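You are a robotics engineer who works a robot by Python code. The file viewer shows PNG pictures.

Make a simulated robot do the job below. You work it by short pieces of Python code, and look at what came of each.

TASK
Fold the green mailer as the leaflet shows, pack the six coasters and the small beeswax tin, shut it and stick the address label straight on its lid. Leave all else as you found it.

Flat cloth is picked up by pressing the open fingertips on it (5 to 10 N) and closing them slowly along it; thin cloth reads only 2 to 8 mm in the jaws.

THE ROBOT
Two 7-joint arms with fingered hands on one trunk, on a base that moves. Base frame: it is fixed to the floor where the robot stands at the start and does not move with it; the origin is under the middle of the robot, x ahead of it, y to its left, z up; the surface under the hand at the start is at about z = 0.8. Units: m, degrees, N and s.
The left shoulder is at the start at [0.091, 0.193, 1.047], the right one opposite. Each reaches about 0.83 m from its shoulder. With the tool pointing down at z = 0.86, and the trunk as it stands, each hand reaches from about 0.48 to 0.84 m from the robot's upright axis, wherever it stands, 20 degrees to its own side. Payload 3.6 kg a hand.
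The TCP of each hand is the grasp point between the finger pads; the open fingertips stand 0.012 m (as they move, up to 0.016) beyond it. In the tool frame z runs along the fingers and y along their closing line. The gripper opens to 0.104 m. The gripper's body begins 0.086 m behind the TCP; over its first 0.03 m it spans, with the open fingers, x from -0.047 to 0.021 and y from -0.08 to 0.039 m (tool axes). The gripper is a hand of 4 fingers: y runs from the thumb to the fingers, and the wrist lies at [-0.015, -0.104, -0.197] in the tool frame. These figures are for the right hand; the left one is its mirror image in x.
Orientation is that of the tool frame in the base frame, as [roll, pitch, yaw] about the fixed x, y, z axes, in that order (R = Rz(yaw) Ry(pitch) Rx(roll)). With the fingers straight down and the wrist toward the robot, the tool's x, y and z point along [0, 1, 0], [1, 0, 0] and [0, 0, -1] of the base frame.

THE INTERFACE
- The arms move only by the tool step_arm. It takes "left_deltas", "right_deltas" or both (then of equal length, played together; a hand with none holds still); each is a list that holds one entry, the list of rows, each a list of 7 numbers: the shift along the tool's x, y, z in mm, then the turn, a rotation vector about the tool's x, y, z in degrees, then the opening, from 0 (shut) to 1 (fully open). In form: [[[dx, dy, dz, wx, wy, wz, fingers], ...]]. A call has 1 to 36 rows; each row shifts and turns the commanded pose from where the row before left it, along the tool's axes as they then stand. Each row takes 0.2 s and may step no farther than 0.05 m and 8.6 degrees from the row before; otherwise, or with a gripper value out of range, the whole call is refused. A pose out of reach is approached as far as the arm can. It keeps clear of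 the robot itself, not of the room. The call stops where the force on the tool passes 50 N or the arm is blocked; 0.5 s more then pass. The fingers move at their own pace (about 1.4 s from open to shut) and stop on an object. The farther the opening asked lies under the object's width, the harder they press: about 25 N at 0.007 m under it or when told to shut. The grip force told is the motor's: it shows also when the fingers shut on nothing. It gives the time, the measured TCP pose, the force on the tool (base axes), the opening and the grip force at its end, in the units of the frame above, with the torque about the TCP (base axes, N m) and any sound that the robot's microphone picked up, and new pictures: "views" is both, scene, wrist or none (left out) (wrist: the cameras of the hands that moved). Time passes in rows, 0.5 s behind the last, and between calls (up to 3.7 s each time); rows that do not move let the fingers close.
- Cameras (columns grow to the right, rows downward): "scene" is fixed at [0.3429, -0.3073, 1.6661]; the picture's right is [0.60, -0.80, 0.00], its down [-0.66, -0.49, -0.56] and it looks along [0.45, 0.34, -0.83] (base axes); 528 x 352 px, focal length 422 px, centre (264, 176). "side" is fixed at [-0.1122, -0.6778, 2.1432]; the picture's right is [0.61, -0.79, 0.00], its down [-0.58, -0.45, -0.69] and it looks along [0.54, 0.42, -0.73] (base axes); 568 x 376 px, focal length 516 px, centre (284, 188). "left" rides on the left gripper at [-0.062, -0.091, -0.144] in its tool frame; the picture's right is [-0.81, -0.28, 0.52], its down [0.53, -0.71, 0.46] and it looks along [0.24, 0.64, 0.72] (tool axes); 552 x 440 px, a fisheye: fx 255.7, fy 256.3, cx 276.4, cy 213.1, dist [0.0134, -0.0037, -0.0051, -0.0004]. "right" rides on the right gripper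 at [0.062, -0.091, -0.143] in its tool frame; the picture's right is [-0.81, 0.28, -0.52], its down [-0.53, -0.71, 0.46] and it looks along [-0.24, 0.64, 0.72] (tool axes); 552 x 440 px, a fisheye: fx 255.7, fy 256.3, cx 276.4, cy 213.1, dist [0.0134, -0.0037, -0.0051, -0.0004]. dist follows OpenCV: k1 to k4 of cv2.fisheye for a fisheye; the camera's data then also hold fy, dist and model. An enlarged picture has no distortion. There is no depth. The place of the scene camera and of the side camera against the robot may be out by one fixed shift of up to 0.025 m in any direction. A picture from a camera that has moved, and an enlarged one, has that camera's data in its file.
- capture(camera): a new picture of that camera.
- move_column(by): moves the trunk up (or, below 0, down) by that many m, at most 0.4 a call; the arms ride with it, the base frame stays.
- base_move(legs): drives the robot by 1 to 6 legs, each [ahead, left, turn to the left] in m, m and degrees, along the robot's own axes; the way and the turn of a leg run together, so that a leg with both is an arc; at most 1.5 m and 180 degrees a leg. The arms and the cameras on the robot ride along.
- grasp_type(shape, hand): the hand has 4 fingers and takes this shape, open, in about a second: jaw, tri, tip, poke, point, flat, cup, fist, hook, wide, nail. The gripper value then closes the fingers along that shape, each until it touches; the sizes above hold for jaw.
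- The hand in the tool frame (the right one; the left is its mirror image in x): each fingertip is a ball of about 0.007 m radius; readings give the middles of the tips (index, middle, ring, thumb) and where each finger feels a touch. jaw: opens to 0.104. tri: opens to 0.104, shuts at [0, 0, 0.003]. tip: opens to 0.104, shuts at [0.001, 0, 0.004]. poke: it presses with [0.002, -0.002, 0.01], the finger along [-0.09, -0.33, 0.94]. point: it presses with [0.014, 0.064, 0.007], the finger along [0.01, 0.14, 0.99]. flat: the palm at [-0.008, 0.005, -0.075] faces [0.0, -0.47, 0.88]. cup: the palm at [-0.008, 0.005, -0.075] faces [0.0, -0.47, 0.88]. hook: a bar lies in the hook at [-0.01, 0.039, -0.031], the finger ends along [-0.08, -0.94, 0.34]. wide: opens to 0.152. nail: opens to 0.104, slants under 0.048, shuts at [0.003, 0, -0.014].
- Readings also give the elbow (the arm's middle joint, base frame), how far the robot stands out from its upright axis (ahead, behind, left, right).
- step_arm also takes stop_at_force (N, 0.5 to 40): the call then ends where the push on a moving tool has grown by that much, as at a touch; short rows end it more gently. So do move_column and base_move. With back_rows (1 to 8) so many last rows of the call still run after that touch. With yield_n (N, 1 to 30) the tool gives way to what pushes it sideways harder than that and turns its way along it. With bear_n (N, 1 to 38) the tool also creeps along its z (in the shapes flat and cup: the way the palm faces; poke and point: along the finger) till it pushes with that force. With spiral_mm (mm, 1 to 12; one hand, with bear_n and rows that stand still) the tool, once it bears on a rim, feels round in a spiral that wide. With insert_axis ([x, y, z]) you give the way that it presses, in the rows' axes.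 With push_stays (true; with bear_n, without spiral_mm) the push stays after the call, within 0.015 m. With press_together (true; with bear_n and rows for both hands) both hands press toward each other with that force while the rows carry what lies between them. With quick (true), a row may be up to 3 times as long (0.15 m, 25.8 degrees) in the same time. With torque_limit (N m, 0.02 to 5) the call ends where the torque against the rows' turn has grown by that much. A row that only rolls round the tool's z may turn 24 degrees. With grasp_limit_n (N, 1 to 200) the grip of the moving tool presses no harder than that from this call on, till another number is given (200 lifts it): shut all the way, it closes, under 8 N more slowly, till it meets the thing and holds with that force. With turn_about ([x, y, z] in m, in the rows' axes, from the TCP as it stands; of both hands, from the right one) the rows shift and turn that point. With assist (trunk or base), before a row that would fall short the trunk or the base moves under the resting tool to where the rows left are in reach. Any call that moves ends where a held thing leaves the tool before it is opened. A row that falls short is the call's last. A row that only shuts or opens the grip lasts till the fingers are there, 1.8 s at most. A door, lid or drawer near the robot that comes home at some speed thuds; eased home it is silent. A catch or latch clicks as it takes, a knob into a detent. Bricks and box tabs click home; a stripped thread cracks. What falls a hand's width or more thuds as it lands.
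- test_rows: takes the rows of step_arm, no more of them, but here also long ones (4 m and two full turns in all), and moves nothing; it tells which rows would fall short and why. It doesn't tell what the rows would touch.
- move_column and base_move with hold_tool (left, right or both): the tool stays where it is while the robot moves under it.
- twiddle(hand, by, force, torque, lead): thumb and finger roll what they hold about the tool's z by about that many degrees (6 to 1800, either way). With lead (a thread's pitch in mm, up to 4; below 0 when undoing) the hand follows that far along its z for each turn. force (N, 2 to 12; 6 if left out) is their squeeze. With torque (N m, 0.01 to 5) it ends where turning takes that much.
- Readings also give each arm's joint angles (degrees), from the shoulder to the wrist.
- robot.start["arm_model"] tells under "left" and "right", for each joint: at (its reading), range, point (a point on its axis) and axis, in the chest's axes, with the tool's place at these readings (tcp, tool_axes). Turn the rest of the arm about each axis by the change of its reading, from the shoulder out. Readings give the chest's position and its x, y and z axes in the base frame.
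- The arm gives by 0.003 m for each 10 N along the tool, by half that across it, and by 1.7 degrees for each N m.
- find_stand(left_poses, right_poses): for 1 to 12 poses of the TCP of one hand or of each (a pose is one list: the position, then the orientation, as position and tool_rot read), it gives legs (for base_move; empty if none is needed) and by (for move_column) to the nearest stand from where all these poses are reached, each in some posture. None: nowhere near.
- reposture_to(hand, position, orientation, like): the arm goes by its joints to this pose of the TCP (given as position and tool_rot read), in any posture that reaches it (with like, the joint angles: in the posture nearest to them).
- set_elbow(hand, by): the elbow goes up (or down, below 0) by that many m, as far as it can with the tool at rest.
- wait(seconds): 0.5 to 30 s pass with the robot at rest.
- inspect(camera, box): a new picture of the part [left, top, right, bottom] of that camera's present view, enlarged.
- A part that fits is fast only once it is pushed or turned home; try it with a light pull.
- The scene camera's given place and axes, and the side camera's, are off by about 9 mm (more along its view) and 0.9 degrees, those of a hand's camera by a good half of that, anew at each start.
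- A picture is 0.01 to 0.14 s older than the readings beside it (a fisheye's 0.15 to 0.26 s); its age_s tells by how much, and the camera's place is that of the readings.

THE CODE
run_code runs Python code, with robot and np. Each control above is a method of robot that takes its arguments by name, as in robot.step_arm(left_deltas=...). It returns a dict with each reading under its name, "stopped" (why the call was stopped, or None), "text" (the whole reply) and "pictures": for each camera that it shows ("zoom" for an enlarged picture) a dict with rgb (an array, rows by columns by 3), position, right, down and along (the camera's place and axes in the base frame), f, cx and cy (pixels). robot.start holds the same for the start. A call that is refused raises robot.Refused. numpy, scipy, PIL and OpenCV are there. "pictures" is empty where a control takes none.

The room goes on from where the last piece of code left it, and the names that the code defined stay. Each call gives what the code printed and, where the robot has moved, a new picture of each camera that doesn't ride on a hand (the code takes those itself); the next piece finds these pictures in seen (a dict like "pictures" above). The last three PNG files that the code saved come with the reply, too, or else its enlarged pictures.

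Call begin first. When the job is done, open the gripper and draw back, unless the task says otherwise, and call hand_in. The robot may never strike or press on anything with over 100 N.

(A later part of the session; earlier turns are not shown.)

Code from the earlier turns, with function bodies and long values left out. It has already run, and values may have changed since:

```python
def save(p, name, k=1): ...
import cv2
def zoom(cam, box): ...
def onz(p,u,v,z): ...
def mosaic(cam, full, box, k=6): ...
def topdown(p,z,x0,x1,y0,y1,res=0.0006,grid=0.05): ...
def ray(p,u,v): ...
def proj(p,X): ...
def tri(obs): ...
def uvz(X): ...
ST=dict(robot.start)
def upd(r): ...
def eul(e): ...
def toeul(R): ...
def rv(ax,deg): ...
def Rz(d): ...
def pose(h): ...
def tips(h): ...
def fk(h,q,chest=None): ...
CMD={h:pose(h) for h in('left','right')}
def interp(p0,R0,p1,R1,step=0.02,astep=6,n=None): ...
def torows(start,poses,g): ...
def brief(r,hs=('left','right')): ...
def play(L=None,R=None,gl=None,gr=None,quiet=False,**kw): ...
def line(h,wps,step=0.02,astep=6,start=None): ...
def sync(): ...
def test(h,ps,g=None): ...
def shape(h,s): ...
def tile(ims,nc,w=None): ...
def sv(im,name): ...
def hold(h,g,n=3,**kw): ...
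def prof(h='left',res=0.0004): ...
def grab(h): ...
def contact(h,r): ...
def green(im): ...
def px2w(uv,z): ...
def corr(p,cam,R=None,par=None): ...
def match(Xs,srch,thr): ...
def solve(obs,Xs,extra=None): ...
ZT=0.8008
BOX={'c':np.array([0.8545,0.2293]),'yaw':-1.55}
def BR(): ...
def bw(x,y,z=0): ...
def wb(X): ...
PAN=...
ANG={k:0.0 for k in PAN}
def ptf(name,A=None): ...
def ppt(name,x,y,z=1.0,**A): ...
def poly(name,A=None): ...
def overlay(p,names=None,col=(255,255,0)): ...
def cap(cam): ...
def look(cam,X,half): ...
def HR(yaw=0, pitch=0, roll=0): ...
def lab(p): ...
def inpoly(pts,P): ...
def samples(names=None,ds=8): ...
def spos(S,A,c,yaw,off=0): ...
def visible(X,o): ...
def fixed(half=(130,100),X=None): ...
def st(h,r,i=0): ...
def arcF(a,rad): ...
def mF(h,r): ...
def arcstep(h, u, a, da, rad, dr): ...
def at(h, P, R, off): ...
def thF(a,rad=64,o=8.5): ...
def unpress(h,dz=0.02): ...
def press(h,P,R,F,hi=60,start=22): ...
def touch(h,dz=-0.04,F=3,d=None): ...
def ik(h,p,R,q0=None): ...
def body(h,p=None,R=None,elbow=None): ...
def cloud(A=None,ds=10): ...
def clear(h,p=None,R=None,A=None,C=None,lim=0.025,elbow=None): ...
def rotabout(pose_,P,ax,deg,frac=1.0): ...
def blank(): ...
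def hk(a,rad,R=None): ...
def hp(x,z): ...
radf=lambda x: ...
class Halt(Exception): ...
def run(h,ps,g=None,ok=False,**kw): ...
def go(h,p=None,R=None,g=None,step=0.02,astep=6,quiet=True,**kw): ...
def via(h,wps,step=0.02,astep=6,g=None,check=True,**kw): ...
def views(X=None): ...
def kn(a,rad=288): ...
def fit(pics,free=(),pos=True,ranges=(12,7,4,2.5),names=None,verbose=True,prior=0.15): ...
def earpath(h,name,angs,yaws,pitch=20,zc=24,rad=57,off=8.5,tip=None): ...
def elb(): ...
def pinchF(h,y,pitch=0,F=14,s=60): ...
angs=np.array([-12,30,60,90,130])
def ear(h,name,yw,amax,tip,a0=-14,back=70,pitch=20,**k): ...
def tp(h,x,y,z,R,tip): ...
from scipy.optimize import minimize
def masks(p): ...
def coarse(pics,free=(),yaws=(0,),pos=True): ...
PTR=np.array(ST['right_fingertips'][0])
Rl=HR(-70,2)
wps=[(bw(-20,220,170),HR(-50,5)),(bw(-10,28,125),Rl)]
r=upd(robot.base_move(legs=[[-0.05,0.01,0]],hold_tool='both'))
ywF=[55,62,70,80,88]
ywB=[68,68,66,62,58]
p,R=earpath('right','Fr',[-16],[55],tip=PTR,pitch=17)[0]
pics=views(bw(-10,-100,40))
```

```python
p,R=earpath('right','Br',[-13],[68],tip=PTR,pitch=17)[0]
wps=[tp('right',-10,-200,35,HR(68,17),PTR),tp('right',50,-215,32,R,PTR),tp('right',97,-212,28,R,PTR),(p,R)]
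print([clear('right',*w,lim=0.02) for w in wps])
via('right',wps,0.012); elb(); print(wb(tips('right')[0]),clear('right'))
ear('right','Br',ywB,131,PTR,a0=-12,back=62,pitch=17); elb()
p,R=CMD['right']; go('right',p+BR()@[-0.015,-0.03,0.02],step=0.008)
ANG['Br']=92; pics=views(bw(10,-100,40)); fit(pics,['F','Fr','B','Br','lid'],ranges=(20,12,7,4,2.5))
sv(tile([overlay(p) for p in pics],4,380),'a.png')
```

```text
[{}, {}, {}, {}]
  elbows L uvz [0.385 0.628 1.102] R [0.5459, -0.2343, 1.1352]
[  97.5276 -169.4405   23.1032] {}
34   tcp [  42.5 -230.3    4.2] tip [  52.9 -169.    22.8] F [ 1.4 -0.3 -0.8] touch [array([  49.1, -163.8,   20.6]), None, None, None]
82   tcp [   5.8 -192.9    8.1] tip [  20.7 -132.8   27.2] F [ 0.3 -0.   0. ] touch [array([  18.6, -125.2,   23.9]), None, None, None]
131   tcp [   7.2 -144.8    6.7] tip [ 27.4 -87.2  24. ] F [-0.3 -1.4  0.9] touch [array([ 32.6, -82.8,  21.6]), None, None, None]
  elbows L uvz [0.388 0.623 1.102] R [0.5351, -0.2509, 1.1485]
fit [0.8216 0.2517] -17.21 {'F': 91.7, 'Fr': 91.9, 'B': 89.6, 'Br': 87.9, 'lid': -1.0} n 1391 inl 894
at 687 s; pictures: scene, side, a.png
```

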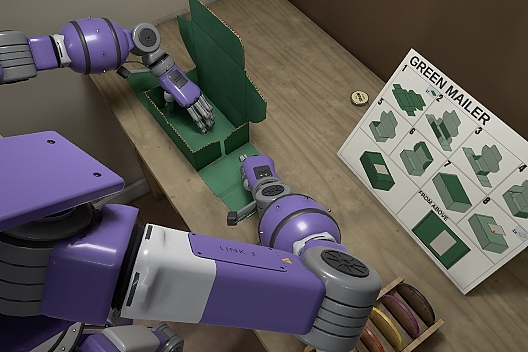

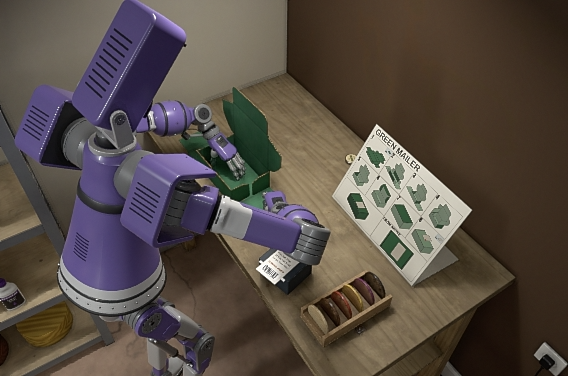

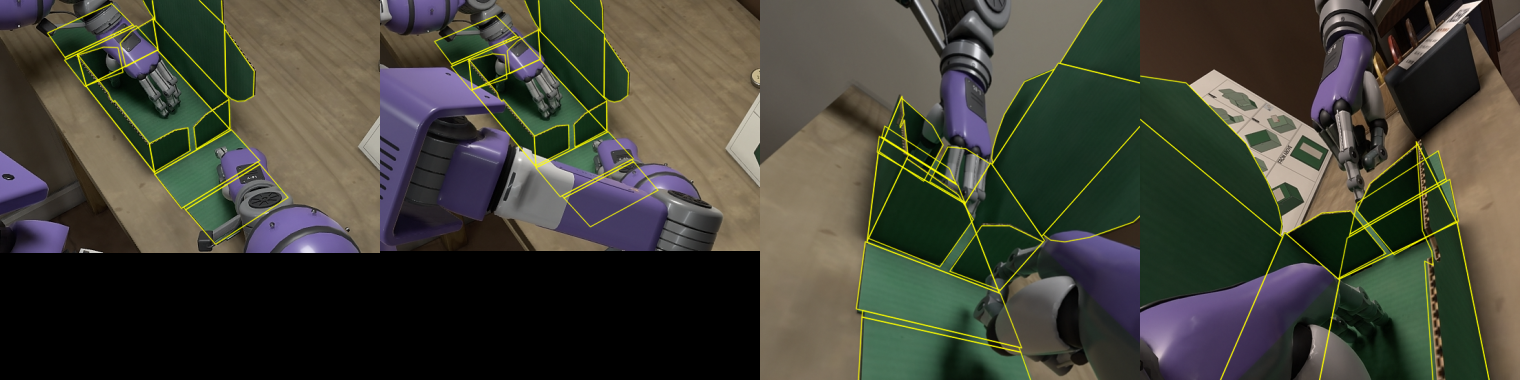

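```python
go('right',bw(-30,-290,90),HR(80,12)); shape('right','nail'); hold('right',0.4,6); TH=np.array(ST['right_fingertips'][3]); print(TH)
Rr=HR(85,12); xs_=-42
p,R=tp('right',xs_,-312,60,Rr,TH); print(clear('right',p,R,lim=0.04),clear('right',*tp('right',xs_,-300,20,Rr,TH),lim=0.04))
via('right',[(p,R)]); elb()
unpress('left'); via('left',[(bw(-10,28,125),None)]); via('left',[(bw(-55,35,135),HR(-35,2)),(bw(-77,38,135),HR(0,1))],g=0.4); elb()
pics=views(); fit(pics,['F','B','lid'])
pinchF('left',38,2); elb()
P0=CMD['left']; hingeB=bw(76.5,0,0); axy=BR()@[0,1,0]
ps=[rotabout(P0,hingeB,axy,x,1) for x in np.arange(1.5,16.6,1.5)]
r=run('left',ps+ps[-1:]*2,quiet=True); st('left',r); print(mF('left',r))
z=look('right',bw(xs_,-280,30),130); z2=look('scene',bw(0,-200,30),80)
im=z['rgb'].copy(); im2=z2['rgb'].copy()
for zz,ii in((z,im),(z2,im2)):
    for n in('Sr','Ir'):
        P=hingeB+(poly(n)-hingeB)@rv(axy,16.5).T; cv2.polylines(ii,[proj(zz,P).astype(np.int32)],True,(255,255,0),1)
sv(tile([im,im2],2,500),'a.png')
```

```text
[ 0.001  -0.029  -0.0145]
{'thenar-block': 39} {'flange-block': 28, 'thenar-block': 33}
  elbows L uvz [0.389 0.624 1.102] R [0.523, -0.2981, 1.2239]
  elbows L uvz [0.256 0.697 1.12 ] R [0.52, -0.2956, 1.2194]
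fit [0.8208 0.2503] -17.11 {'F': 91.6, 'B': 90.2, 'lid': -1.3} n 1524 inl 960
   tcp [-73.8  37.5  59.2] tip [-68.7  30.7  55.2] F [-0.2  0.1 -0.3] touch [array([-72.9,  30.4,  54.9]), array([-75. ,  47.9,  56.2]), array([-77.6,  64.1,  59.4]), array([-77. ,  37.2,  57.1])]
  elbows L uvz [0.252 0.674 1.088] R [0.52, -0.2956, 1.2194]
   tcp [-51.2  37.7 101.6] tip [-47.7  31.6  96.9] F [-0.5 -0.4 -0.2] touch [array([-51.2,  31. ,  98.9]), array([-53.2,  47.9,  99.2]), array([-54. ,  65.8, 102.4]), array([-54.9,  38.1, 101. ])]
[-0.4176 -0.139   0.11  ]
at 711 s; pictures: scene, side, a.png
```

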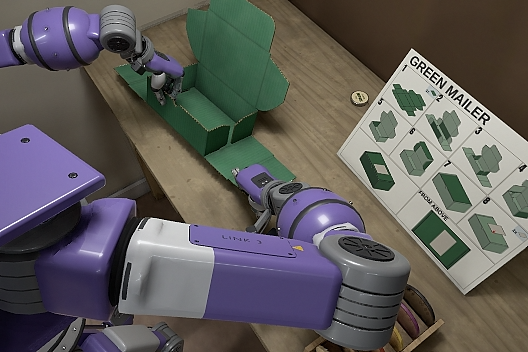

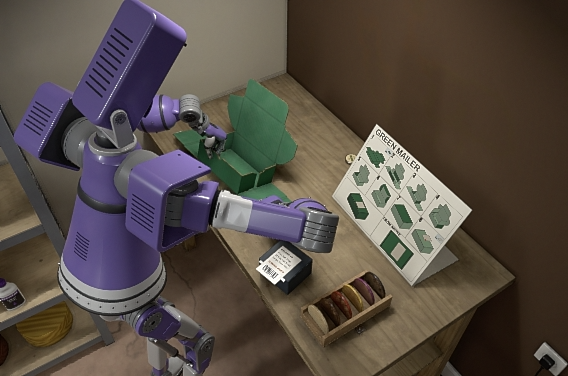

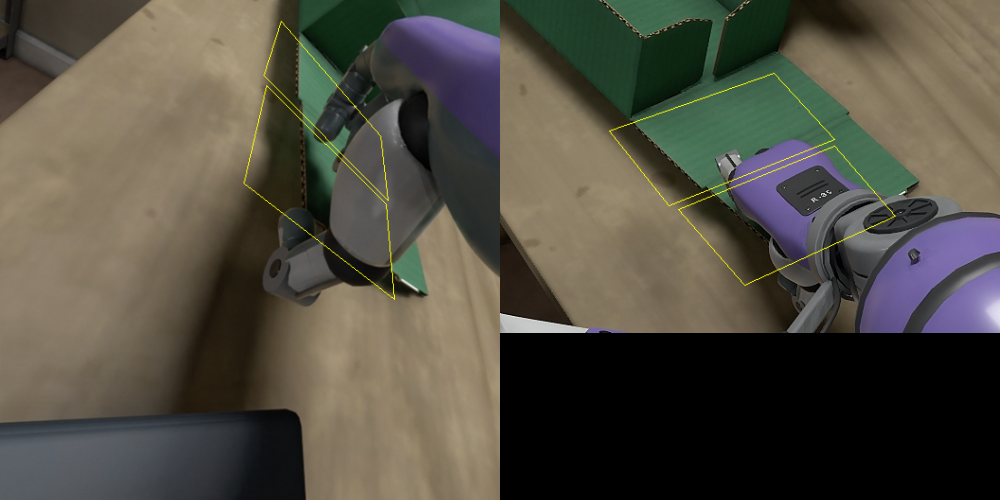

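```python
def ptf(name,A=None):
    A=ANG if A is None else A
    par,c,ax,_=PAN[name]
    if par is None:
        Ri=rv([0,1,0],A['base']); c=np.array([76.5,0,0]); return Ri,c-Ri@c
    R,t=ptf(par,A); c=np.array([c[0],c[1],1.0]); Ri=rv([ax[0],ax[1],0],A[name])
    return R@Ri, R@(c-Ri@c)+t
BOX0=dict(BOX); ANG['base']=16; ANG['B']=85
pics=views(bw(0,-100,60)); coarse(pics,['base','B'],yaws=(0,7)); fit(pics,['base','F','B','lid','Sr','Sl'])
sv(tile([overlay(p) for p in pics],4,380),'a.png')
print(ppt('Ir',-45,-286.5),ppt('Ir',-45,-220),wb(tips('right')))
```

```text
fit [0.8258 0.2541] -10.93 {'base': 16.3, 'F': 88.9, 'B': 89.0, 'lid': -1.2, 'Sr': 0.4, 'Sl': 1.3} n 1233 inl 841
[ -39.5346 -286.4959   36.0961] [ -39.6654 -219.9975   35.6476] [[ -68.5146 -251.9059   71.1412]
 [ -65.9523 -290.005    95.5369]
 [ -51.9881 -298.2625  103.2541]
 [ -79.4197 -306.4629   59.2119]]
at 711 s; pictures: a.png
```

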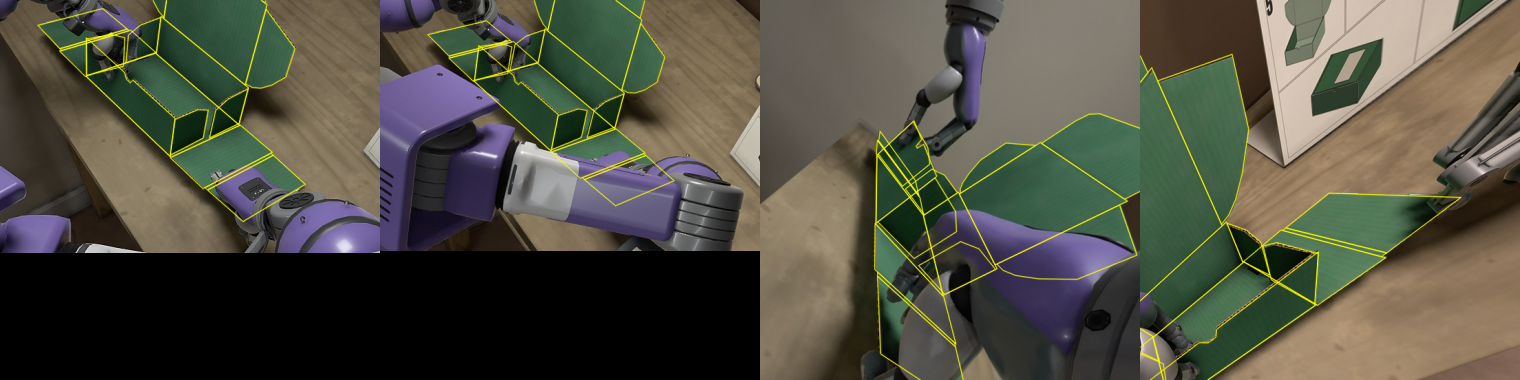

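```python
Rr=HR(88,22); xs_=-40
wps=[tp('right',xs_,-312,62,Rr,TH),tp('right',xs_,-306,25.5,Rr,TH),tp('right',xs_,-277,25.5,Rr,TH)]
print([clear('right',*w,lim=0.03) for w in wps])
via('right',wps[:2],0.008); print(wb(tips('right')).round(1)); r=via('right',wps[2:],0.005); st('right',r,3)
ims=[look('right',tips('right')[3],70)]
ps=[rotabout(P0,hingeB,axy,x,1) for x in np.arange(15,-0.1,-1.5)]
r=run('left',ps+ps[-1:]*2,quiet=True); st('left',r); print(mF('left',r),mF('right',r))
r=run('left',[CMD['left']]*8,bear_n=8,push_stays=True,quiet=True); st('left',r); st('right',r,3); print(mF('left',r),mF('right',r))
ANG.update(base=0,Sr=8,Rr=3,Ir=3); pics=views(bw(0,-100,60)); fit(pics,['base','F','B','Sr','Ir'])
sv(tile([overlay(p) for p in pics[::2]]+ims+[look('right',tips('right')[3],70)],4,380),'a.png')
```

```text
[{}, {'cam-block': 28}, {'thenar-Ir': 24, 'cam-block': 28}]
[[ -36.6 -253.4   47.9]
 [ -28.2 -294.4   65.4]
 [ -13.2 -301.6   72. ]
 [ -38.7 -306.    26.3]]
   tcp [ -37.2 -244.7   23.8] tip [ -39.5 -277.    26.4] F [-0.7 -1.1 -0.8] touch [None, None, None, array([ -37.7, -292.3,   35.1])]
   tcp [-74.   42.3  60.2] tip [-69.7  37.8  56.4] F [-0. -1.  3.] touch [array([-74.2,  37.7,  56.8]), array([-73.7,  51.5,  57.9]), array([-74.1,  68.2,  59.9]), array([-77.6,  43.9,  59.4])]
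[-0.0518 -0.4174  1.    ] [ 0.0377  0.0684 -0.31  ]
   tcp [-73.9  42.3  59.3] tip [-69.6  37.8  55.5] F [-0.  -1.9  8.5] touch [array([-73.7,  37.7,  56.6]), array([-73.6,  53. ,  55.2]), array([-74. ,  68.5,  58.8]), array([-77.2,  43.1,  57.8])]
   tcp [ -37.7 -245.    23.8] tip [ -42.8 -277.3   26.3] F [ 0.3  0.4 -0.8] touch [None, None, None, array([ -42.6, -274.7,   34.6])]
[ 0.0727 -1.1674  6.68  ] [ 0.1144  0.0934 -0.47  ]
fit [0.8275 0.2587] -10.83 {'base': -0.7, 'F': 90.6, 'B': 88.7, 'Sr': 8.9, 'Ir': 4.6} n 1352 inl 900
at 721 s; pictures: scene, side, a.png
```

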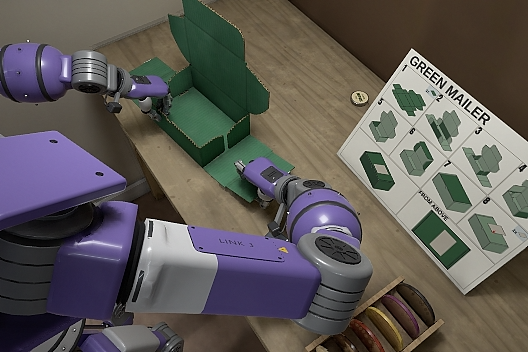

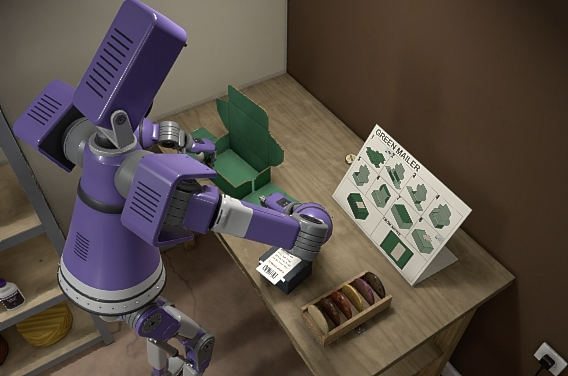

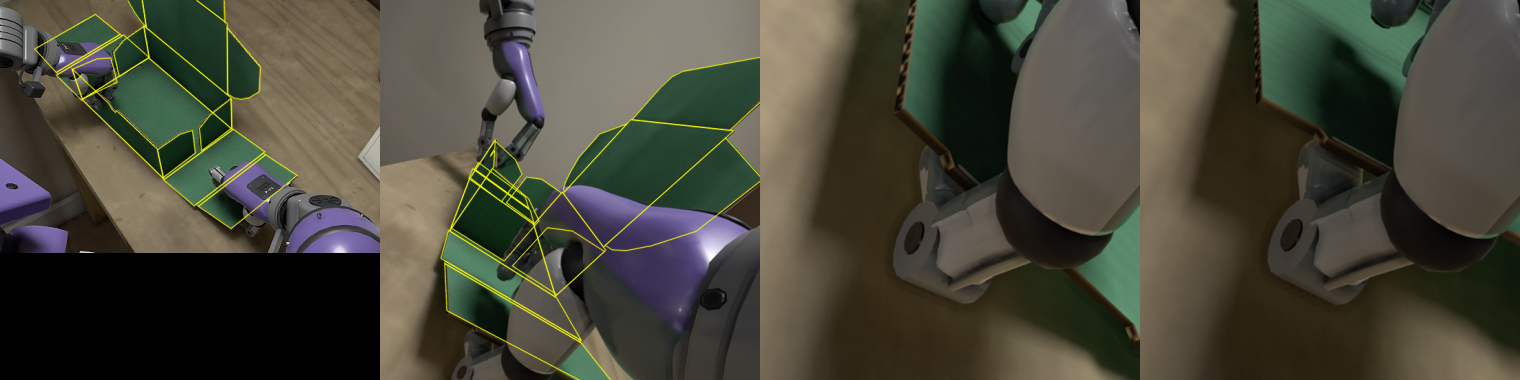

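```python
def sidept(s,S,phi,d,x,off=8.5):
    n='l' if s>0 else 'r'; f=0.5
    return ppt('I'+n,x,s*(286.5-d),1-off,**{'S'+n:S,'R'+n:phi*f,'I'+n:phi*(1-f),'base':0})
def raisepose(h,S,x,tip,yaw):
    s=1 if h=='left' else -1
    phi=np.interp(S,[9,25,60],[8,20,16]); d=np.interp(S,[9,20,40],[7,13,19]); R=HR(yaw,np.interp(S,[9,40,90],[22,16,10]))
    return at(h,bw(*sidept(s,S,phi,d,x)),R,tip),R
print(wb(tips('right')[3]),sidept(-1,9,8,7,-42)); ANG['base']=0
S=9; ims=[]
for S1 in(25,45,65,80):
    ps=[raisepose('right',x,-42,TH,88) for x in np.arange(S+1,S1+0.1,2 if S>9 else 1.5)]+[raisepose('right',S1,-42,TH,88)]; S=S1
    r=run('right',ps+ps[-1:]*2,quiet=True); st('right',r,3); 
    ANG.update(Sr=S,Rr=8,Ir=8); pics=views(bw(0,-130,80)); fit(pics,['base','Sr','Ir','B']); print(mF('right',r),mF('left',r))
    if 'right_touch' not in r: break
sv(tile([overlay(p) for p in pics],4,380),'a.png')
```

```text
[ -44.1337 -282.119    26.3255] [ -42.     -277.6819   28.0213]
   tcp [ -40.1 -218.1   73.7] tip [ -43.3 -250.3   78.2] F [-0.  -0.9 -0.1] touch [None, None, None, array([ -43.6, -246.1,   82.9])]
fit [0.827  0.2585] -10.75 {'base': -0.6, 'Sr': 27.7, 'Ir': 8.4, 'B': 89.0} n 1330 inl 907
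[ 0.0473 -0.785  -0.38  ] [-0.0265  1.1044  7.75  ]
   tcp [ -38.6 -183.4  107.5] tip [ -43.6 -215.   115. ] F [ 0.2 -0.8 -0.6] touch [None, None, None, array([ -43.3, -208.5,  118.1])]
fit [0.827  0.2589] -10.72 {'base': -0.5, 'Sr': 46.1, 'Ir': 8.4, 'B': 89.4} n 1206 inl 745
[-0.086  -0.7287 -0.27  ] [0.0555 0.9977 8.12  ]
   tcp [ -40.1 -140.4  130.9] tip [ -43.4 -171.7  139.1] F [ 0.5 -0.6 -0.5] touch [None, None, None, array([ -44.4, -164.7,  140.3])]
fit [0.8267 0.2583] -10.61 {'base': -0.5, 'Sr': 66.5, 'Ir': 10.0, 'B': 89.6} n 965 inl 633
[ 0.2039 -0.3281 -0.55  ] [0.0069 1.212  7.61  ]
   tcp [ -38.2 -103.5  139.8] tip [ -42.3 -133.   150.1] F [ 0.6 -0.1 -0.8] touch [None, None, None, array([ -38.9, -126.3,  143. ])]
fit [0.8267 0.2584] -10.66 {'base': -0.4, 'Sr': 81.8, 'Ir': 8.6, 'B': 89.6} n 814 inl 580
[-0.1002 -0.8736 -0.23  ] [-0.1697  1.2807  7.41  ]
at 732 s; pictures: scene, side, a.png
```

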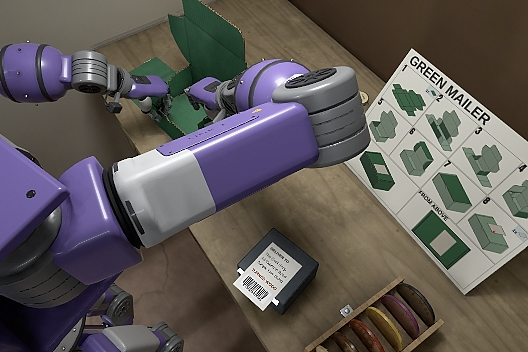

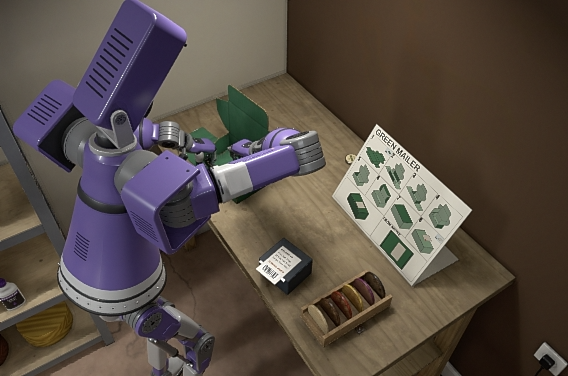

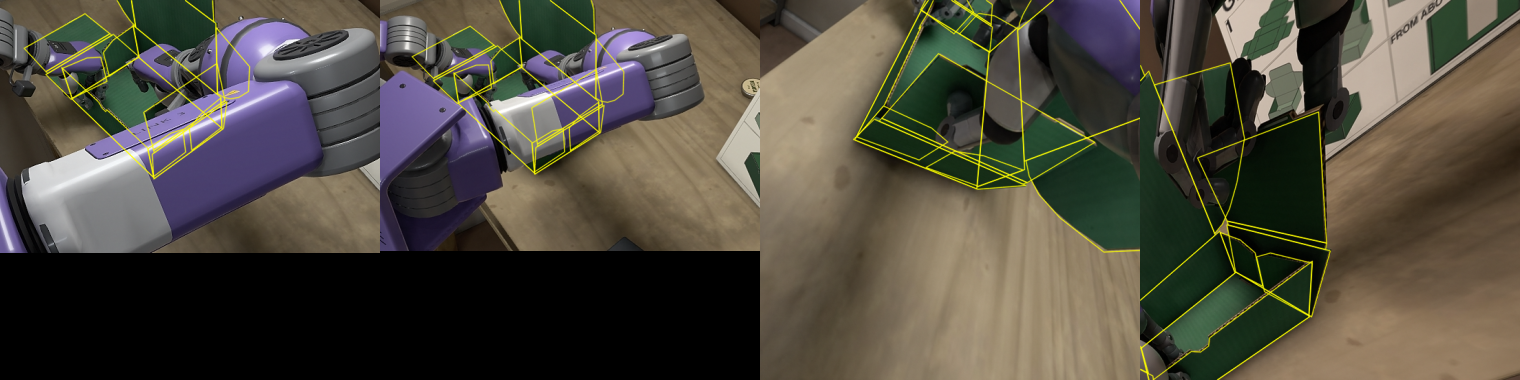

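```python
print(ST['right_elbow'],clear('right',lim=0.05))
R=HR(88,10); last=(80,16)
for S1,ph in((90,16),(90,28),(90,40)):
    ps=[(at('right',bw(*sidept(-1,a,b,19,-42)),R,TH),R) for a,b in np.linspace(last,(S1,ph),6)[1:]]; last=(S1,ph)
    r=run('right',ps+ps[-1:]*2,quiet=True); st('right',r,3)
    ANG.update(Sr=S1,Rr=ph/2,Ir=ph/2); pics=[look('right',bw(-40,-110,80),110),look('left',bw(-30,-120,80),90)]; fit(pics,['Sr','Ir','Rr'],pos=False); print(mF('right',r),mF('left',r))
sv(tile([overlay(pics[1]),pics[1],look('left',bw(-74,-118,80),35)],3,450),'a.png')
```

```text
[0.6412, -0.1717, 1.2917] {'thenar-Ir': 30}
   tcp [-38.7 -77.5 139. ] tip [ -42.6 -108.7  149.2] F [-0.2 -1.   0.8] touch [None, None, None, array([ -38.7, -102.3,  142.1])]
fit [0.8267 0.2584] -10.66 {'Sr': 92.0, 'Ir': 16.5, 'Rr': 0.5} n 368 inl 217
[-0.219  -1.4861  0.4   ] [0.1528 1.1888 7.83  ]
   tcp [-40.7 -66.1 136.4] tip [-44.5 -97.3 146.8] F [-0.2 -2.2  1.1] touch [None, None, None, array([-41.9, -89.4, 138.8])]
fit [0.8267 0.2584] -10.66 {'Sr': 89.3, 'Ir': -1.1, 'Rr': 33.1} n 339 inl 157
[ 0.3783 -1.7401  1.15  ] [0.0675 1.1015 7.65  ]
   tcp [-39.  -55.7 131.7] tip [-41.2 -86.  140.9] F [-0.6 -2.8 -0.4] touch [None, None, None, array([-37.8, -79.6, 133.4])]
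fit [0.8267 0.2584] -10.66 {'Sr': 89.5, 'Ir': -4.1, 'Rr': 46.3} n 315 inl 177
[-0.0198 -1.7336  1.09  ] [-0.3272  1.5767  7.28  ]
at 737 s; pictures: scene, side, a.png
```

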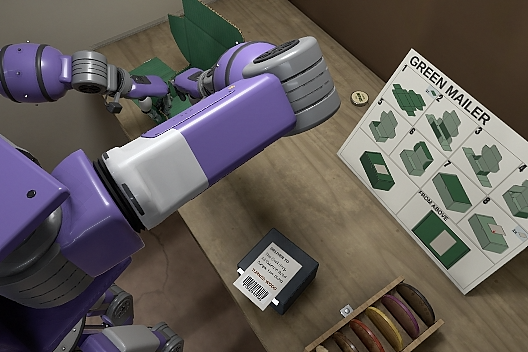

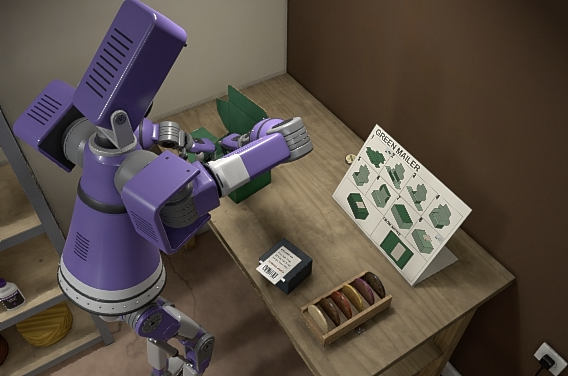

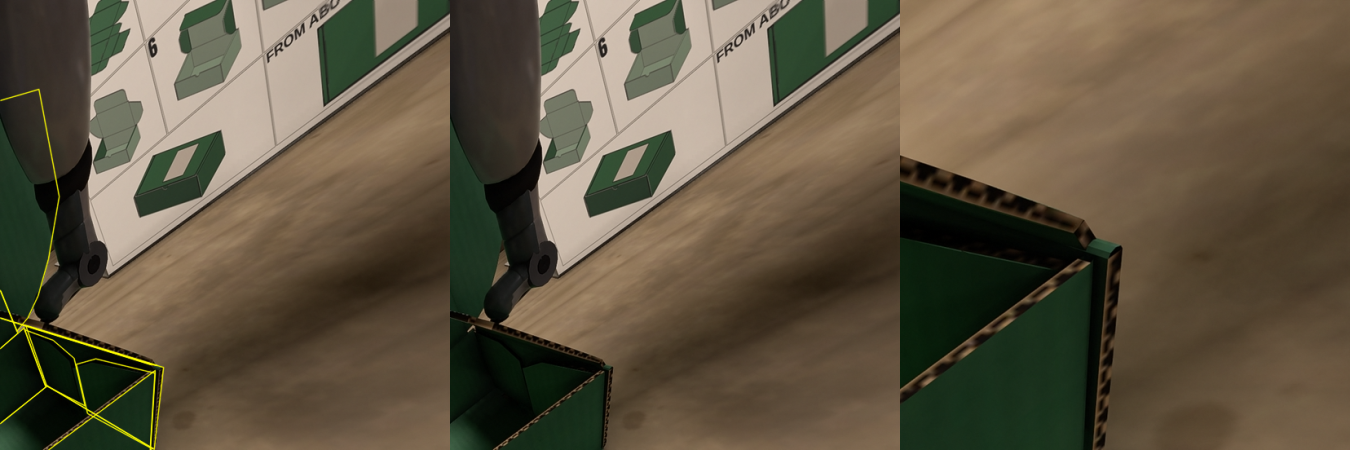

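```python
R=HR(88,10)
pts=list(np.linspace((90,40),(85,25),5)[1:])+list(np.linspace((85,25),(50,20),12)[1:])
ps=[(at('right',bw(*sidept(-1,a,b,19,-42)),R,TH),R) for a,b in pts]
r=run('right',ps[:10]+ps[9:10]*2,quiet=True); st('right',r,3); print(pts[9])
p,R_=CMD['right']; go('right',p+BR()@[0,-0.012,0.045],step=0.006); go('right',CMD['right'][0]+BR()@[0,-0.09,0.0])
p,R_=CMD['left']; r=run('left',line('left',[(p+BR()@[-0.005,0,0],R_)],0.001),bear_n=8,quiet=True); st('left',r)
hold('left',0.4,4); go('left',CMD['left'][0]+[0,0,0.07]); Rl=HR(-70,2)
via('left',[(bw(-55,50,135),HR(-35,2)),(bw(-10,52,125),Rl)],g=0.62); elb()
ANG.update(Sr=65,Rr=12,Ir=12,F=87); pics=views(bw(0,-100,60)); coarse(pics,['Sr','Ir'],pos=False); fit(pics,['F','B','Sr','Ir','Fr','Br','lid'])
sv(tile([overlay(p) for p in pics],4,380),'a.png')
```

```text
tcp [ -40.3 -132.1  133.5] tip [ -42.5 -162.5  142.7] F [ 0.1 -0.9 -0.3] touch []
[65.9091 22.2727]
   tcp [-77.9  38.9  58.3] tip [-73.3  32.7  54.8] F [ 0.7 -0.7  8.1] touch [array([-78. ,  33.8,  54.3]), array([-77.3,  49. ,  54.7]), array([-77.6,  66. ,  57.5]), array([-80.9,  39.7,  56. ])]
  elbows L uvz [0.354 0.676 1.138] R [0.5647, -0.2694, 1.3256]
fit [0.8271 0.2585] -10.9 {'F': 88.9, 'B': 90.3, 'Sr': 57.4, 'Ir': 11.6, 'Fr': 91.3, 'Br': 90.5, 'lid': -2.3} n 1173 inl 798
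at 751 s; pictures: scene, side, a.png
```

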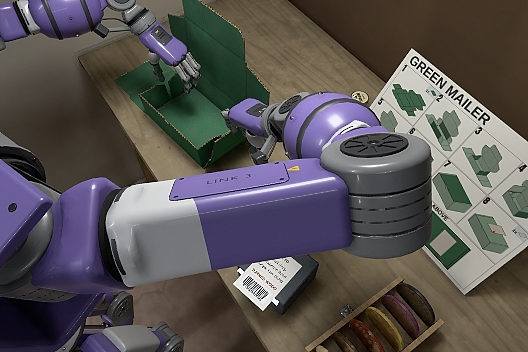

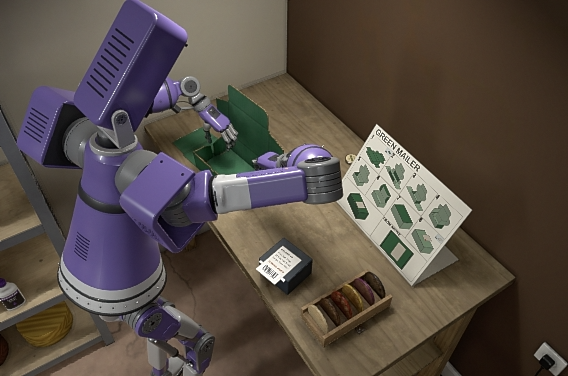

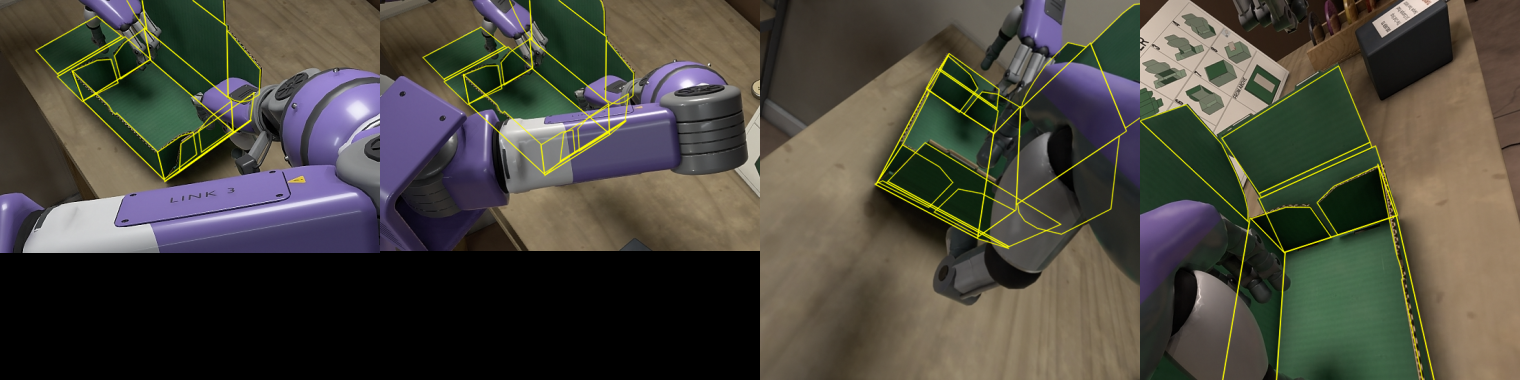

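```python
ML=np.array(ST['left_fingertips'][1]); Rn=HR(-25,22)
via('left',[tp('left',50,20,200,Rn,ML)]); r=via('left',[tp('left',91,20,200,Rn,ML)],0.004); st('left',r,1); go('left',*tp('left',50,20,200,Rn,ML),step=0.008)
via('left',[(bw(-12,52,125),Rl)]); r=press('left',bw(-12,52,0),Rl,20,60); st('left',r); print(clear('left',lim=0.03))
p,R=CMD['right']; go('right',p+BR()@[0,-0.05,0.0]); shape('right','jaw'); hold('right',0.62,5); print(ST['right_fingertips'])
r=upd(robot.set_elbow(hand='right',by=-0.08)); print(ST['right_elbow'])
pics=views(bw(0,-100,60)); ANG['B']=86; fit(pics,['F','B','Sr','Ir','lid'])
def rollpose(h,S,phi,rad,pitch,g,x=-12,yawm=87):
    s=1 if h=='left' else -1; n='l' if s>0 else 'r'
    Rr_=min(phi/2,90)
    Fc=ppt('I'+n,x+11,s*(207.5+rad),1-8.5,**{'S'+n:S,'R'+n:Rr_,'I'+n:phi-Rr_,'base':0})
    R=HR(-s*yawm,pitch); tip=np.array([s*0.011,0.052*g+0.0075,0.004])
    return at(h,bw(*Fc),R,tip),R
KEY=[(50,24,60,35,0.62),(90,26,60,35,0.62),(90,60,60,33,0.62),(90,90,58,26,0.62),(90,120,56,9,0.51),(90,150,50,-3,0.31),(90,178,44,-3,0.08)]
q=None
for k in KEY:
    p,R=rollpose('right',*k); q,e=ik('right',p,R,q); el=fk('right',q)[2][3]; th=p+R@[0,-(0.052*k[4]+0.0075),0.002]
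    print(k,q.round(),round(e,1),wb(th).round(),clear('right',p,R,A={'Sr':k[0],'Rr':k[1]/2,'Ir':k[1]/2},elbow=el,lim=0.02))
sv(tile([overlay(p) for p in pics],4,380),'a.png')
```

```text
tcp [ 52.   28.2 182.3] tip [ 90.5  21.7 193. ] F [-0.  -0.4 -0.4] touch []
   tcp [-12.1  51.7  13.7] tip [-4.9 13.1 10.3] F [-3.6  0.  18.7] touch [None, None, None, array([-32.9,  92.7,   1.7])]
{'thenar-Fl': 14}
[[0.0061, 0.0392, 0.0047], [-0.0106, 0.0384, 0.0036], [-0.0267, 0.0396, 0.0011], [0.0001, -0.0407, 0.0029]]
[0.4951, -0.3136, 1.2248]
fit [0.8274 0.259 ] -10.87 {'F': 87.4, 'B': 83.7, 'Sr': 57.2, 'Ir': 15.7, 'lid': -1.2} n 1027 inl 668
(50, 24, 60, 35, 0.62) [ 44.  50. -57.  81. -40.  47.  81.] 0.0 [ -15. -265.   80.] {}
(90, 26, 60, 35, 0.62) [ 53.  41. -65.  85. -48.  35.  93.] 0.0 [ -15. -166.  102.] {}
(90, 60, 60, 33, 0.62) [ 55.  36. -69.  81. -51.  32.  95.] 0.0 [ -16. -136.   83.] {}
(90, 90, 58, 26, 0.62) [ 60.  34. -77.  79. -57.  29. 104.] 0.0 [ -16. -129.   62.] {}
(90, 120, 56, 9, 0.51) [ 74.  29. -94.  79. -79.  29. 136.] 0.1 [ -16. -129.   56.] {}
(90, 150, 50, -3, 0.31) [  80.   24. -101.   77.  -89.   35.  150.] 0.0 [ -14. -128.   49.] {}
(90, 178, 44, -3, 0.08) [  79.   26. -101.   77.  -88.   34.  149.] 0.0 [ -13. -127.   42.] {}
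at 773 s; pictures: scene, side, a.png
```

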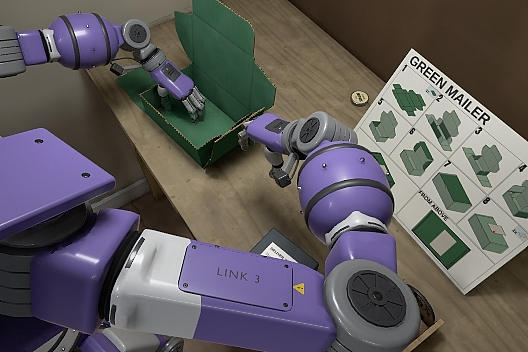

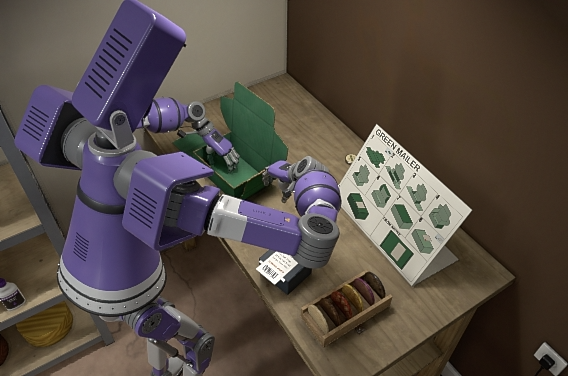

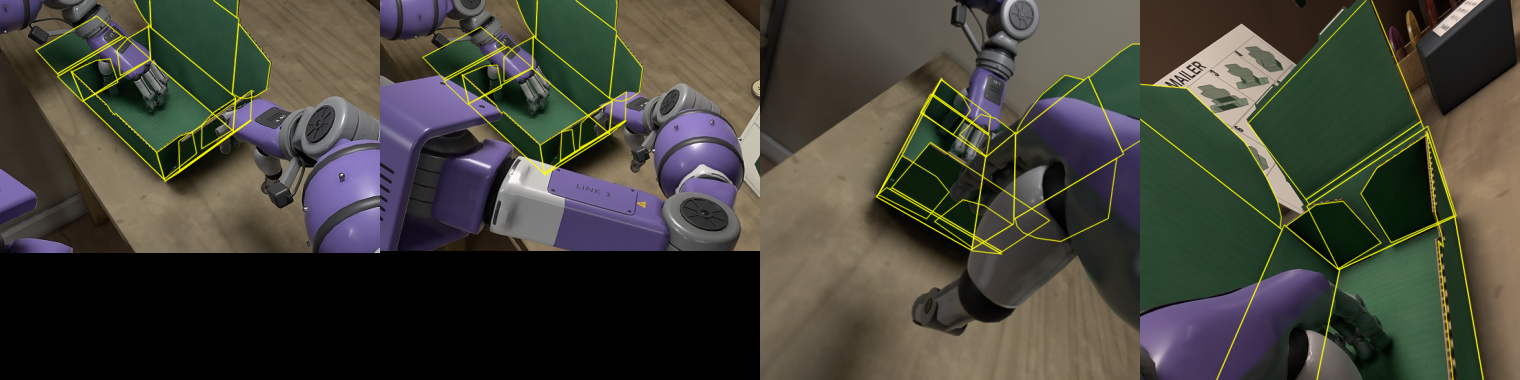

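```python
def rollseg(h,k0,k1,n,**kw):
    K=np.linspace(k0,k1,n+1)[1:]; ps=[rollpose(h,*k) for k in K]; gs=[float(k[4]) for k in K]
    r=run(h,ps+ps[-1:]*3,gs,quiet=True,**kw); print(np.round(k1,2),'w',r[h+'_gripper_width'],'gf',r[h+'_finger_force'],'Fm',mF(h,r).round(1),r.get('sound',''),[l for l in r['text'].split('\n') if 'click' in l or 'sound' in l or 'heard' in l])
    print('    mid',wb(tips(h)[1]).round(),'thumb',wb(tips(h)[3]).round(),'touch',[None if c is None else wb(c).round() for c in contact(h,r)]); return r
p,R=rollpose('right',*KEY[0])
via('right',[(CMD['right'][0]+BR()@[0,-0.04,0],None),(p+BR()@[0,-0.03,0.0],R),(p,R)],0.01); elb(); print(clear('right',lim=0.03))
ims=[]
rollseg('right',KEY[0],KEY[1],14,grasp_limit_n=25); rollseg('right',KEY[1],KEY[2],10); ims.append(cap('left'))
rollseg('right',KEY[2],KEY[3],10)
ANG.update(Sr=89,Rr=60,Ir=30); z=look('left',bw(-10,-90,60),100); ims+=[z,look('right',bw(-40,-100,70),110)]
sv(tile(ims,3,450),'a.png')
```

```text
elbows L uvz [0.374 0.642 1.109] R [0.499, -0.2697, 1.1348]
{}
[90.   26.   60.   35.    0.62] w 0.0642 gf 0.1 Fm [-0.  -0.9 -0.1]  []
    mid [  -1. -100.  147.] thumb [ -15. -165.  103.] touch [array([-21., -92., 143.]), None, None, None]
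[90.   60.   60.   33.    0.62] w 0.0648 gf 0.2 Fm [-0.5 -1.1  1.3]  []
    mid [ -1. -71. 126.] thumb [ -15. -137.   84.] touch [array([-21., -62., 122.]), array([ -4., -67., 119.]), None, None]
[90.   90.   58.   26.    0.62] w 0.0647 gf 0.1 Fm [ 0.1 -0.2  2.5]  []
    mid [ -1. -57.  97.] thumb [ -17. -130.   63.] touch [None, array([ -2., -54.,  91.]), None, array([ -16., -123.,   64.])]
at 787 s; pictures: scene, side, a.png
```

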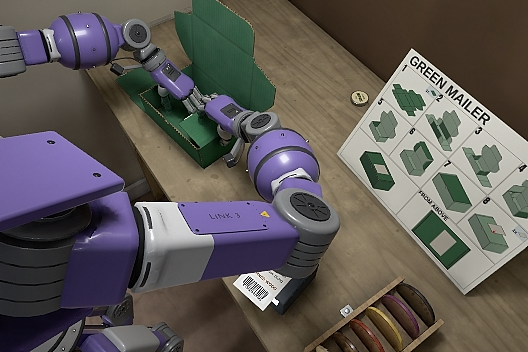

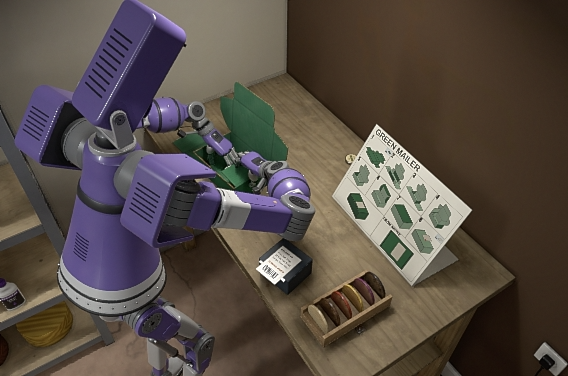

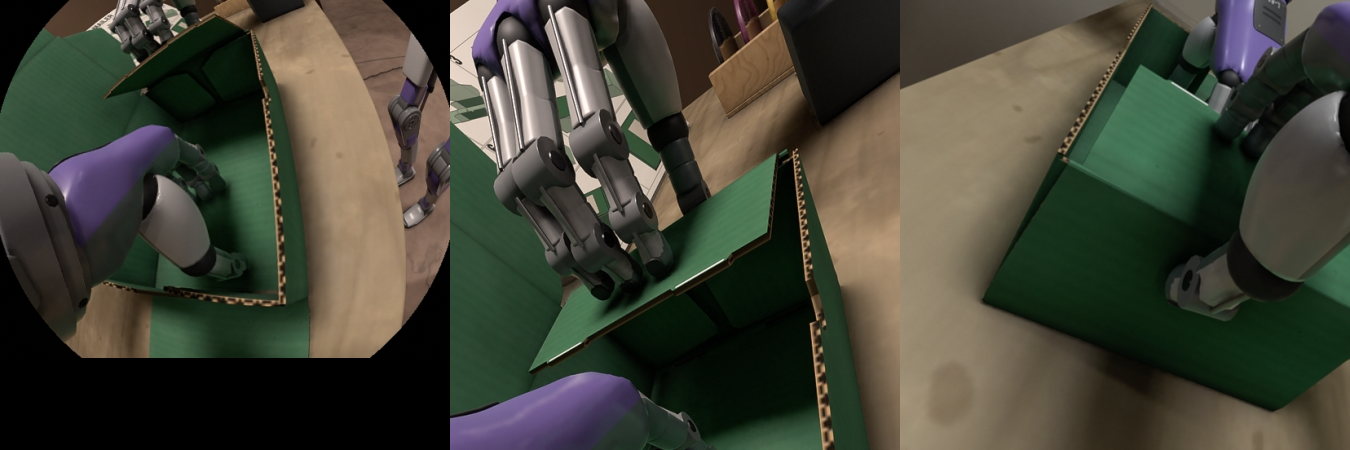

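```python
ims=[]
rollseg('right',KEY[3],KEY[4],10); ims.append(look('left',bw(-10,-90,50),90))
rollseg('right',KEY[4],KEY[5],10); ims.append(look('left',bw(-10,-90,50),90))
k=tuple((np.array(KEY[5])+np.array(KEY[6]))/2)
rollseg('right',KEY[5],k,6); ims.append(look('left',bw(-10,-90,50),90))
sv(tile(ims,3,450),'a.png')
```

```text
[ 90.   120.    56.     9.     0.51] w 0.0516 gf 0.9 Fm [-0.1 -2.   3. ]  []
    mid [ -1. -63.  67.] thumb [ -16. -129.   57.] touch [array([-19., -66.,  61.]), array([  4., -62.,  59.]), array([ 19., -68.,  62.]), array([ -16., -123.,   57.])]
[ 90.   150.    50.    -3.     0.31] w 0.032 gf 0.8 Fm [-0.7 -3.7  4.3]  []
    mid [ -1. -81.  47.] thumb [ -14. -131.   51.] touch [array([-18., -89.,  43.]), None, array([ 16., -90.,  48.]), array([ -14., -123.,   50.])]
[ 90.  164.   47.   -3.    0.2] w 0.0222 gf 9.3 Fm [-0.9 -5.4  8.4]  []
    mid [ -1. -97.  47.] thumb [ -15. -128.   48.] touch [array([ -18., -103.,   45.]), array([  -2., -102.,   44.]), array([  15., -103.,   46.]), array([ -14., -123.,   48.])]
at 795 s; pictures: scene, side, a.png
```

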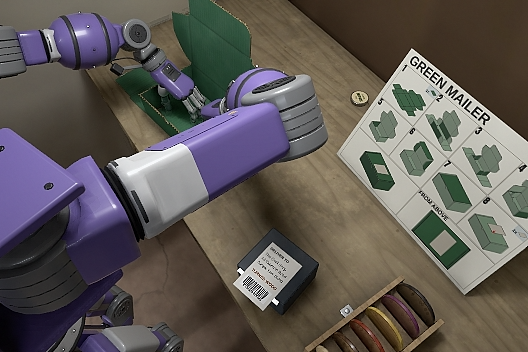

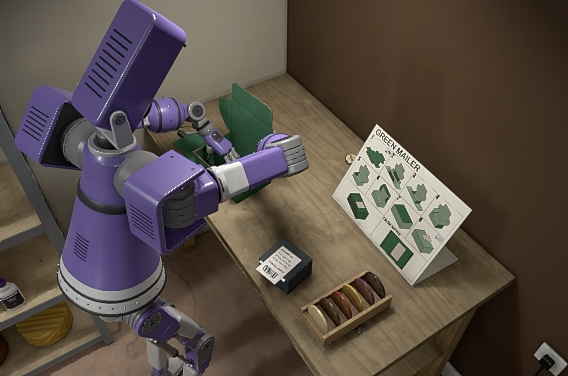

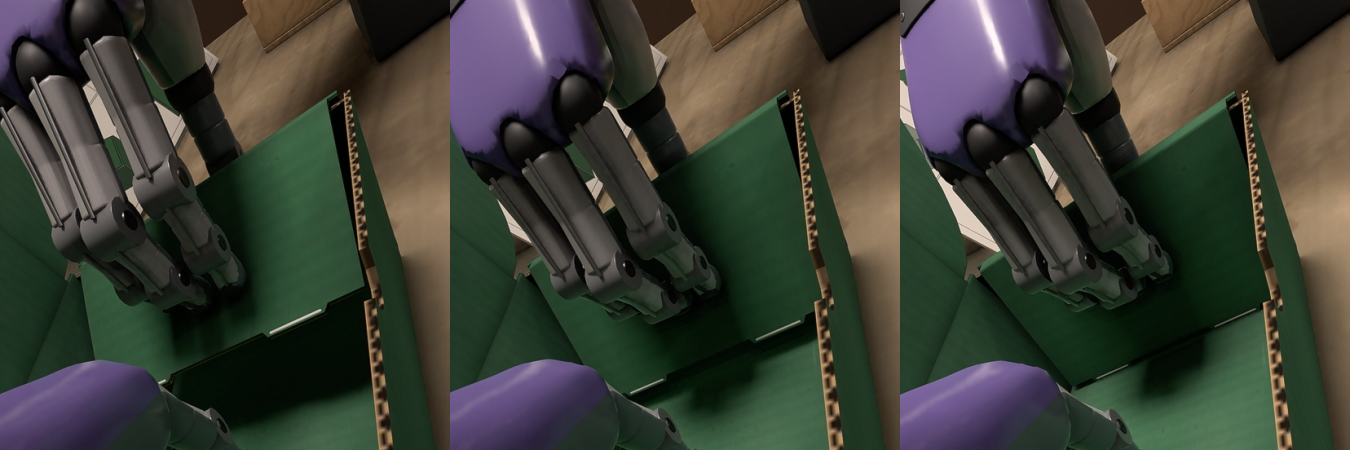

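```python
def rollseg(h,k0,k1,n,dz=0,dy=0,**kw):
    K=np.linspace(k0,k1,n+1)[1:]; ps=[rollpose(h,*k) for k in K]; ps=[(p+BR()@[0,dy,dz],R) for p,R in ps]; gs=[float(k[4]) for k in K]
    r=run(h,ps+ps[-1:]*3,gs,quiet=True,**kw); print(np.round(k1,2),'w',r[h+'_gripper_width'],'gf',r[h+'_finger_force'],'Fm',mF(h,r).round(1),snd(r))
    print('    mid',wb(tips(h)[1]).round(),'thumb',wb(tips(h)[3]).round(),'touch',[None if c is None else wb(c).round() for c in contact(h,r)]); return r
def snd(r): return [l for l in r['text'].split('\n') if not l.startswith(('left','right','time','trunk','robot x','stands','chest'))]
r=rollseg('right',k,KEY[6],5,dz=0.003); ims=[look('left',bw(-10,-100,30),70)]
r=hold('right',0.0,4); print(r['right_gripper_width'],r['right_finger_force'],snd(r),mF('right',r)); st('right',r)
ims.append(look('left',bw(-10,-100,30),70))
sv(tile(ims,2,500),'a.png')
```

```text
[ 90.   178.    44.    -3.     0.08] w 0.0176 gf 24.9 Fm [-0.4 -0.2  5.4] []
    mid [ -3. -98.  47.] thumb [ -14. -126.   48.] touch [array([ -18., -103.,   45.]), array([  -2., -103.,   44.]), array([  15., -104.,   48.]), array([ -14., -122.,   48.])]
0.0175 25.0 [] [-0.4171 -0.4263  4.99  ]
   tcp [ -13.5 -112.7   49.4] tip [-17.1 -99.7  46.1] F [ 0.4 -0.   4.2] touch [array([ -17.7, -104.1,   45. ]), array([  -2. , -103.8,   44.9]), array([  14.1, -103.8,   47.9]), array([ -13.9, -121.5,   48.2])]
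at 798 s; pictures: scene, side, a.png
```

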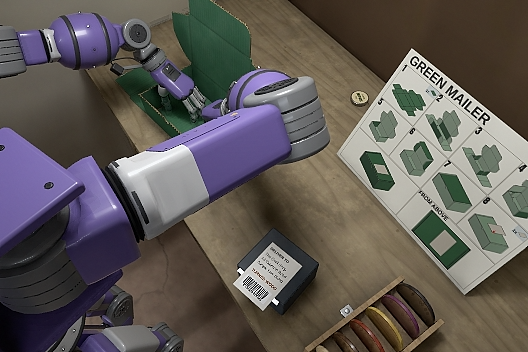

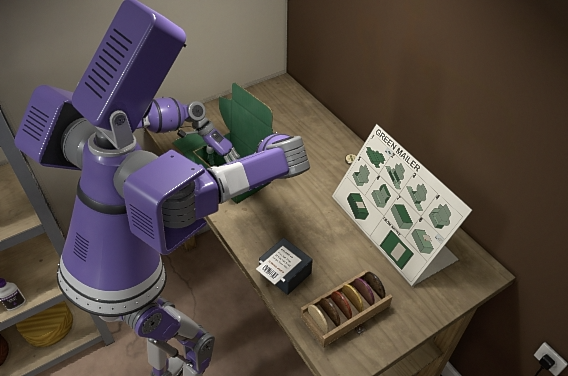

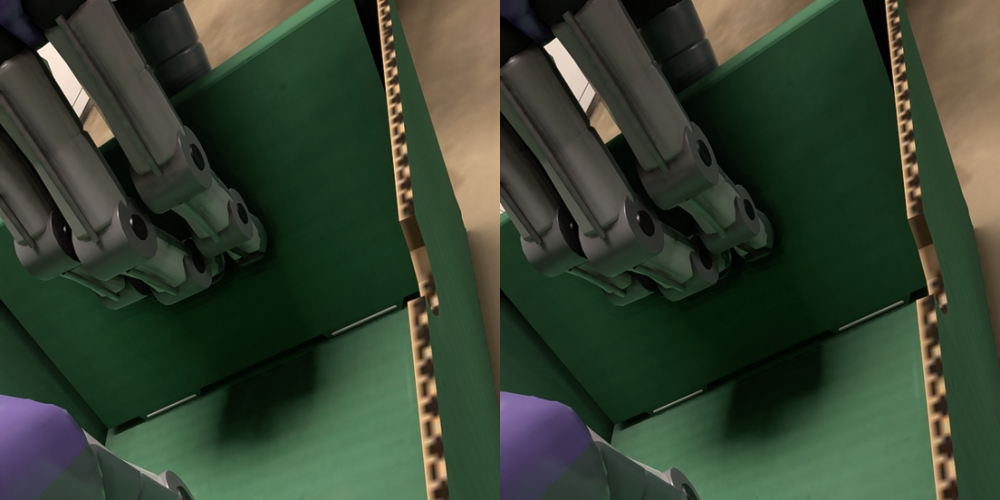

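```python
z1=look('left',bw(-40,-98,3),22); z2=look('left',bw(40,-98,3),22); z3=look('left',bw(-72,-115,78),22)
for z in(z1,z2):
    for y in(-85,-90,-95,-100,-105,-110,-115):
        cv2.circle(z['rgb'],tuple(proj(z,bw(-20 if z is z1 else 20,y,2)).astype(int)),2,(255,255,0) if y!=-100 else (255,0,0),-1)
def bright(im,g=0.6): im=im['rgb'] if isinstance(im,dict) else im; return (255*(im/255.)**g).astype(np.uint8)
sv(tile([bright(z1),bright(z2),bright(z3)],3,480),'a.png')
```

```text
at 798 s; pictures: a.png
```

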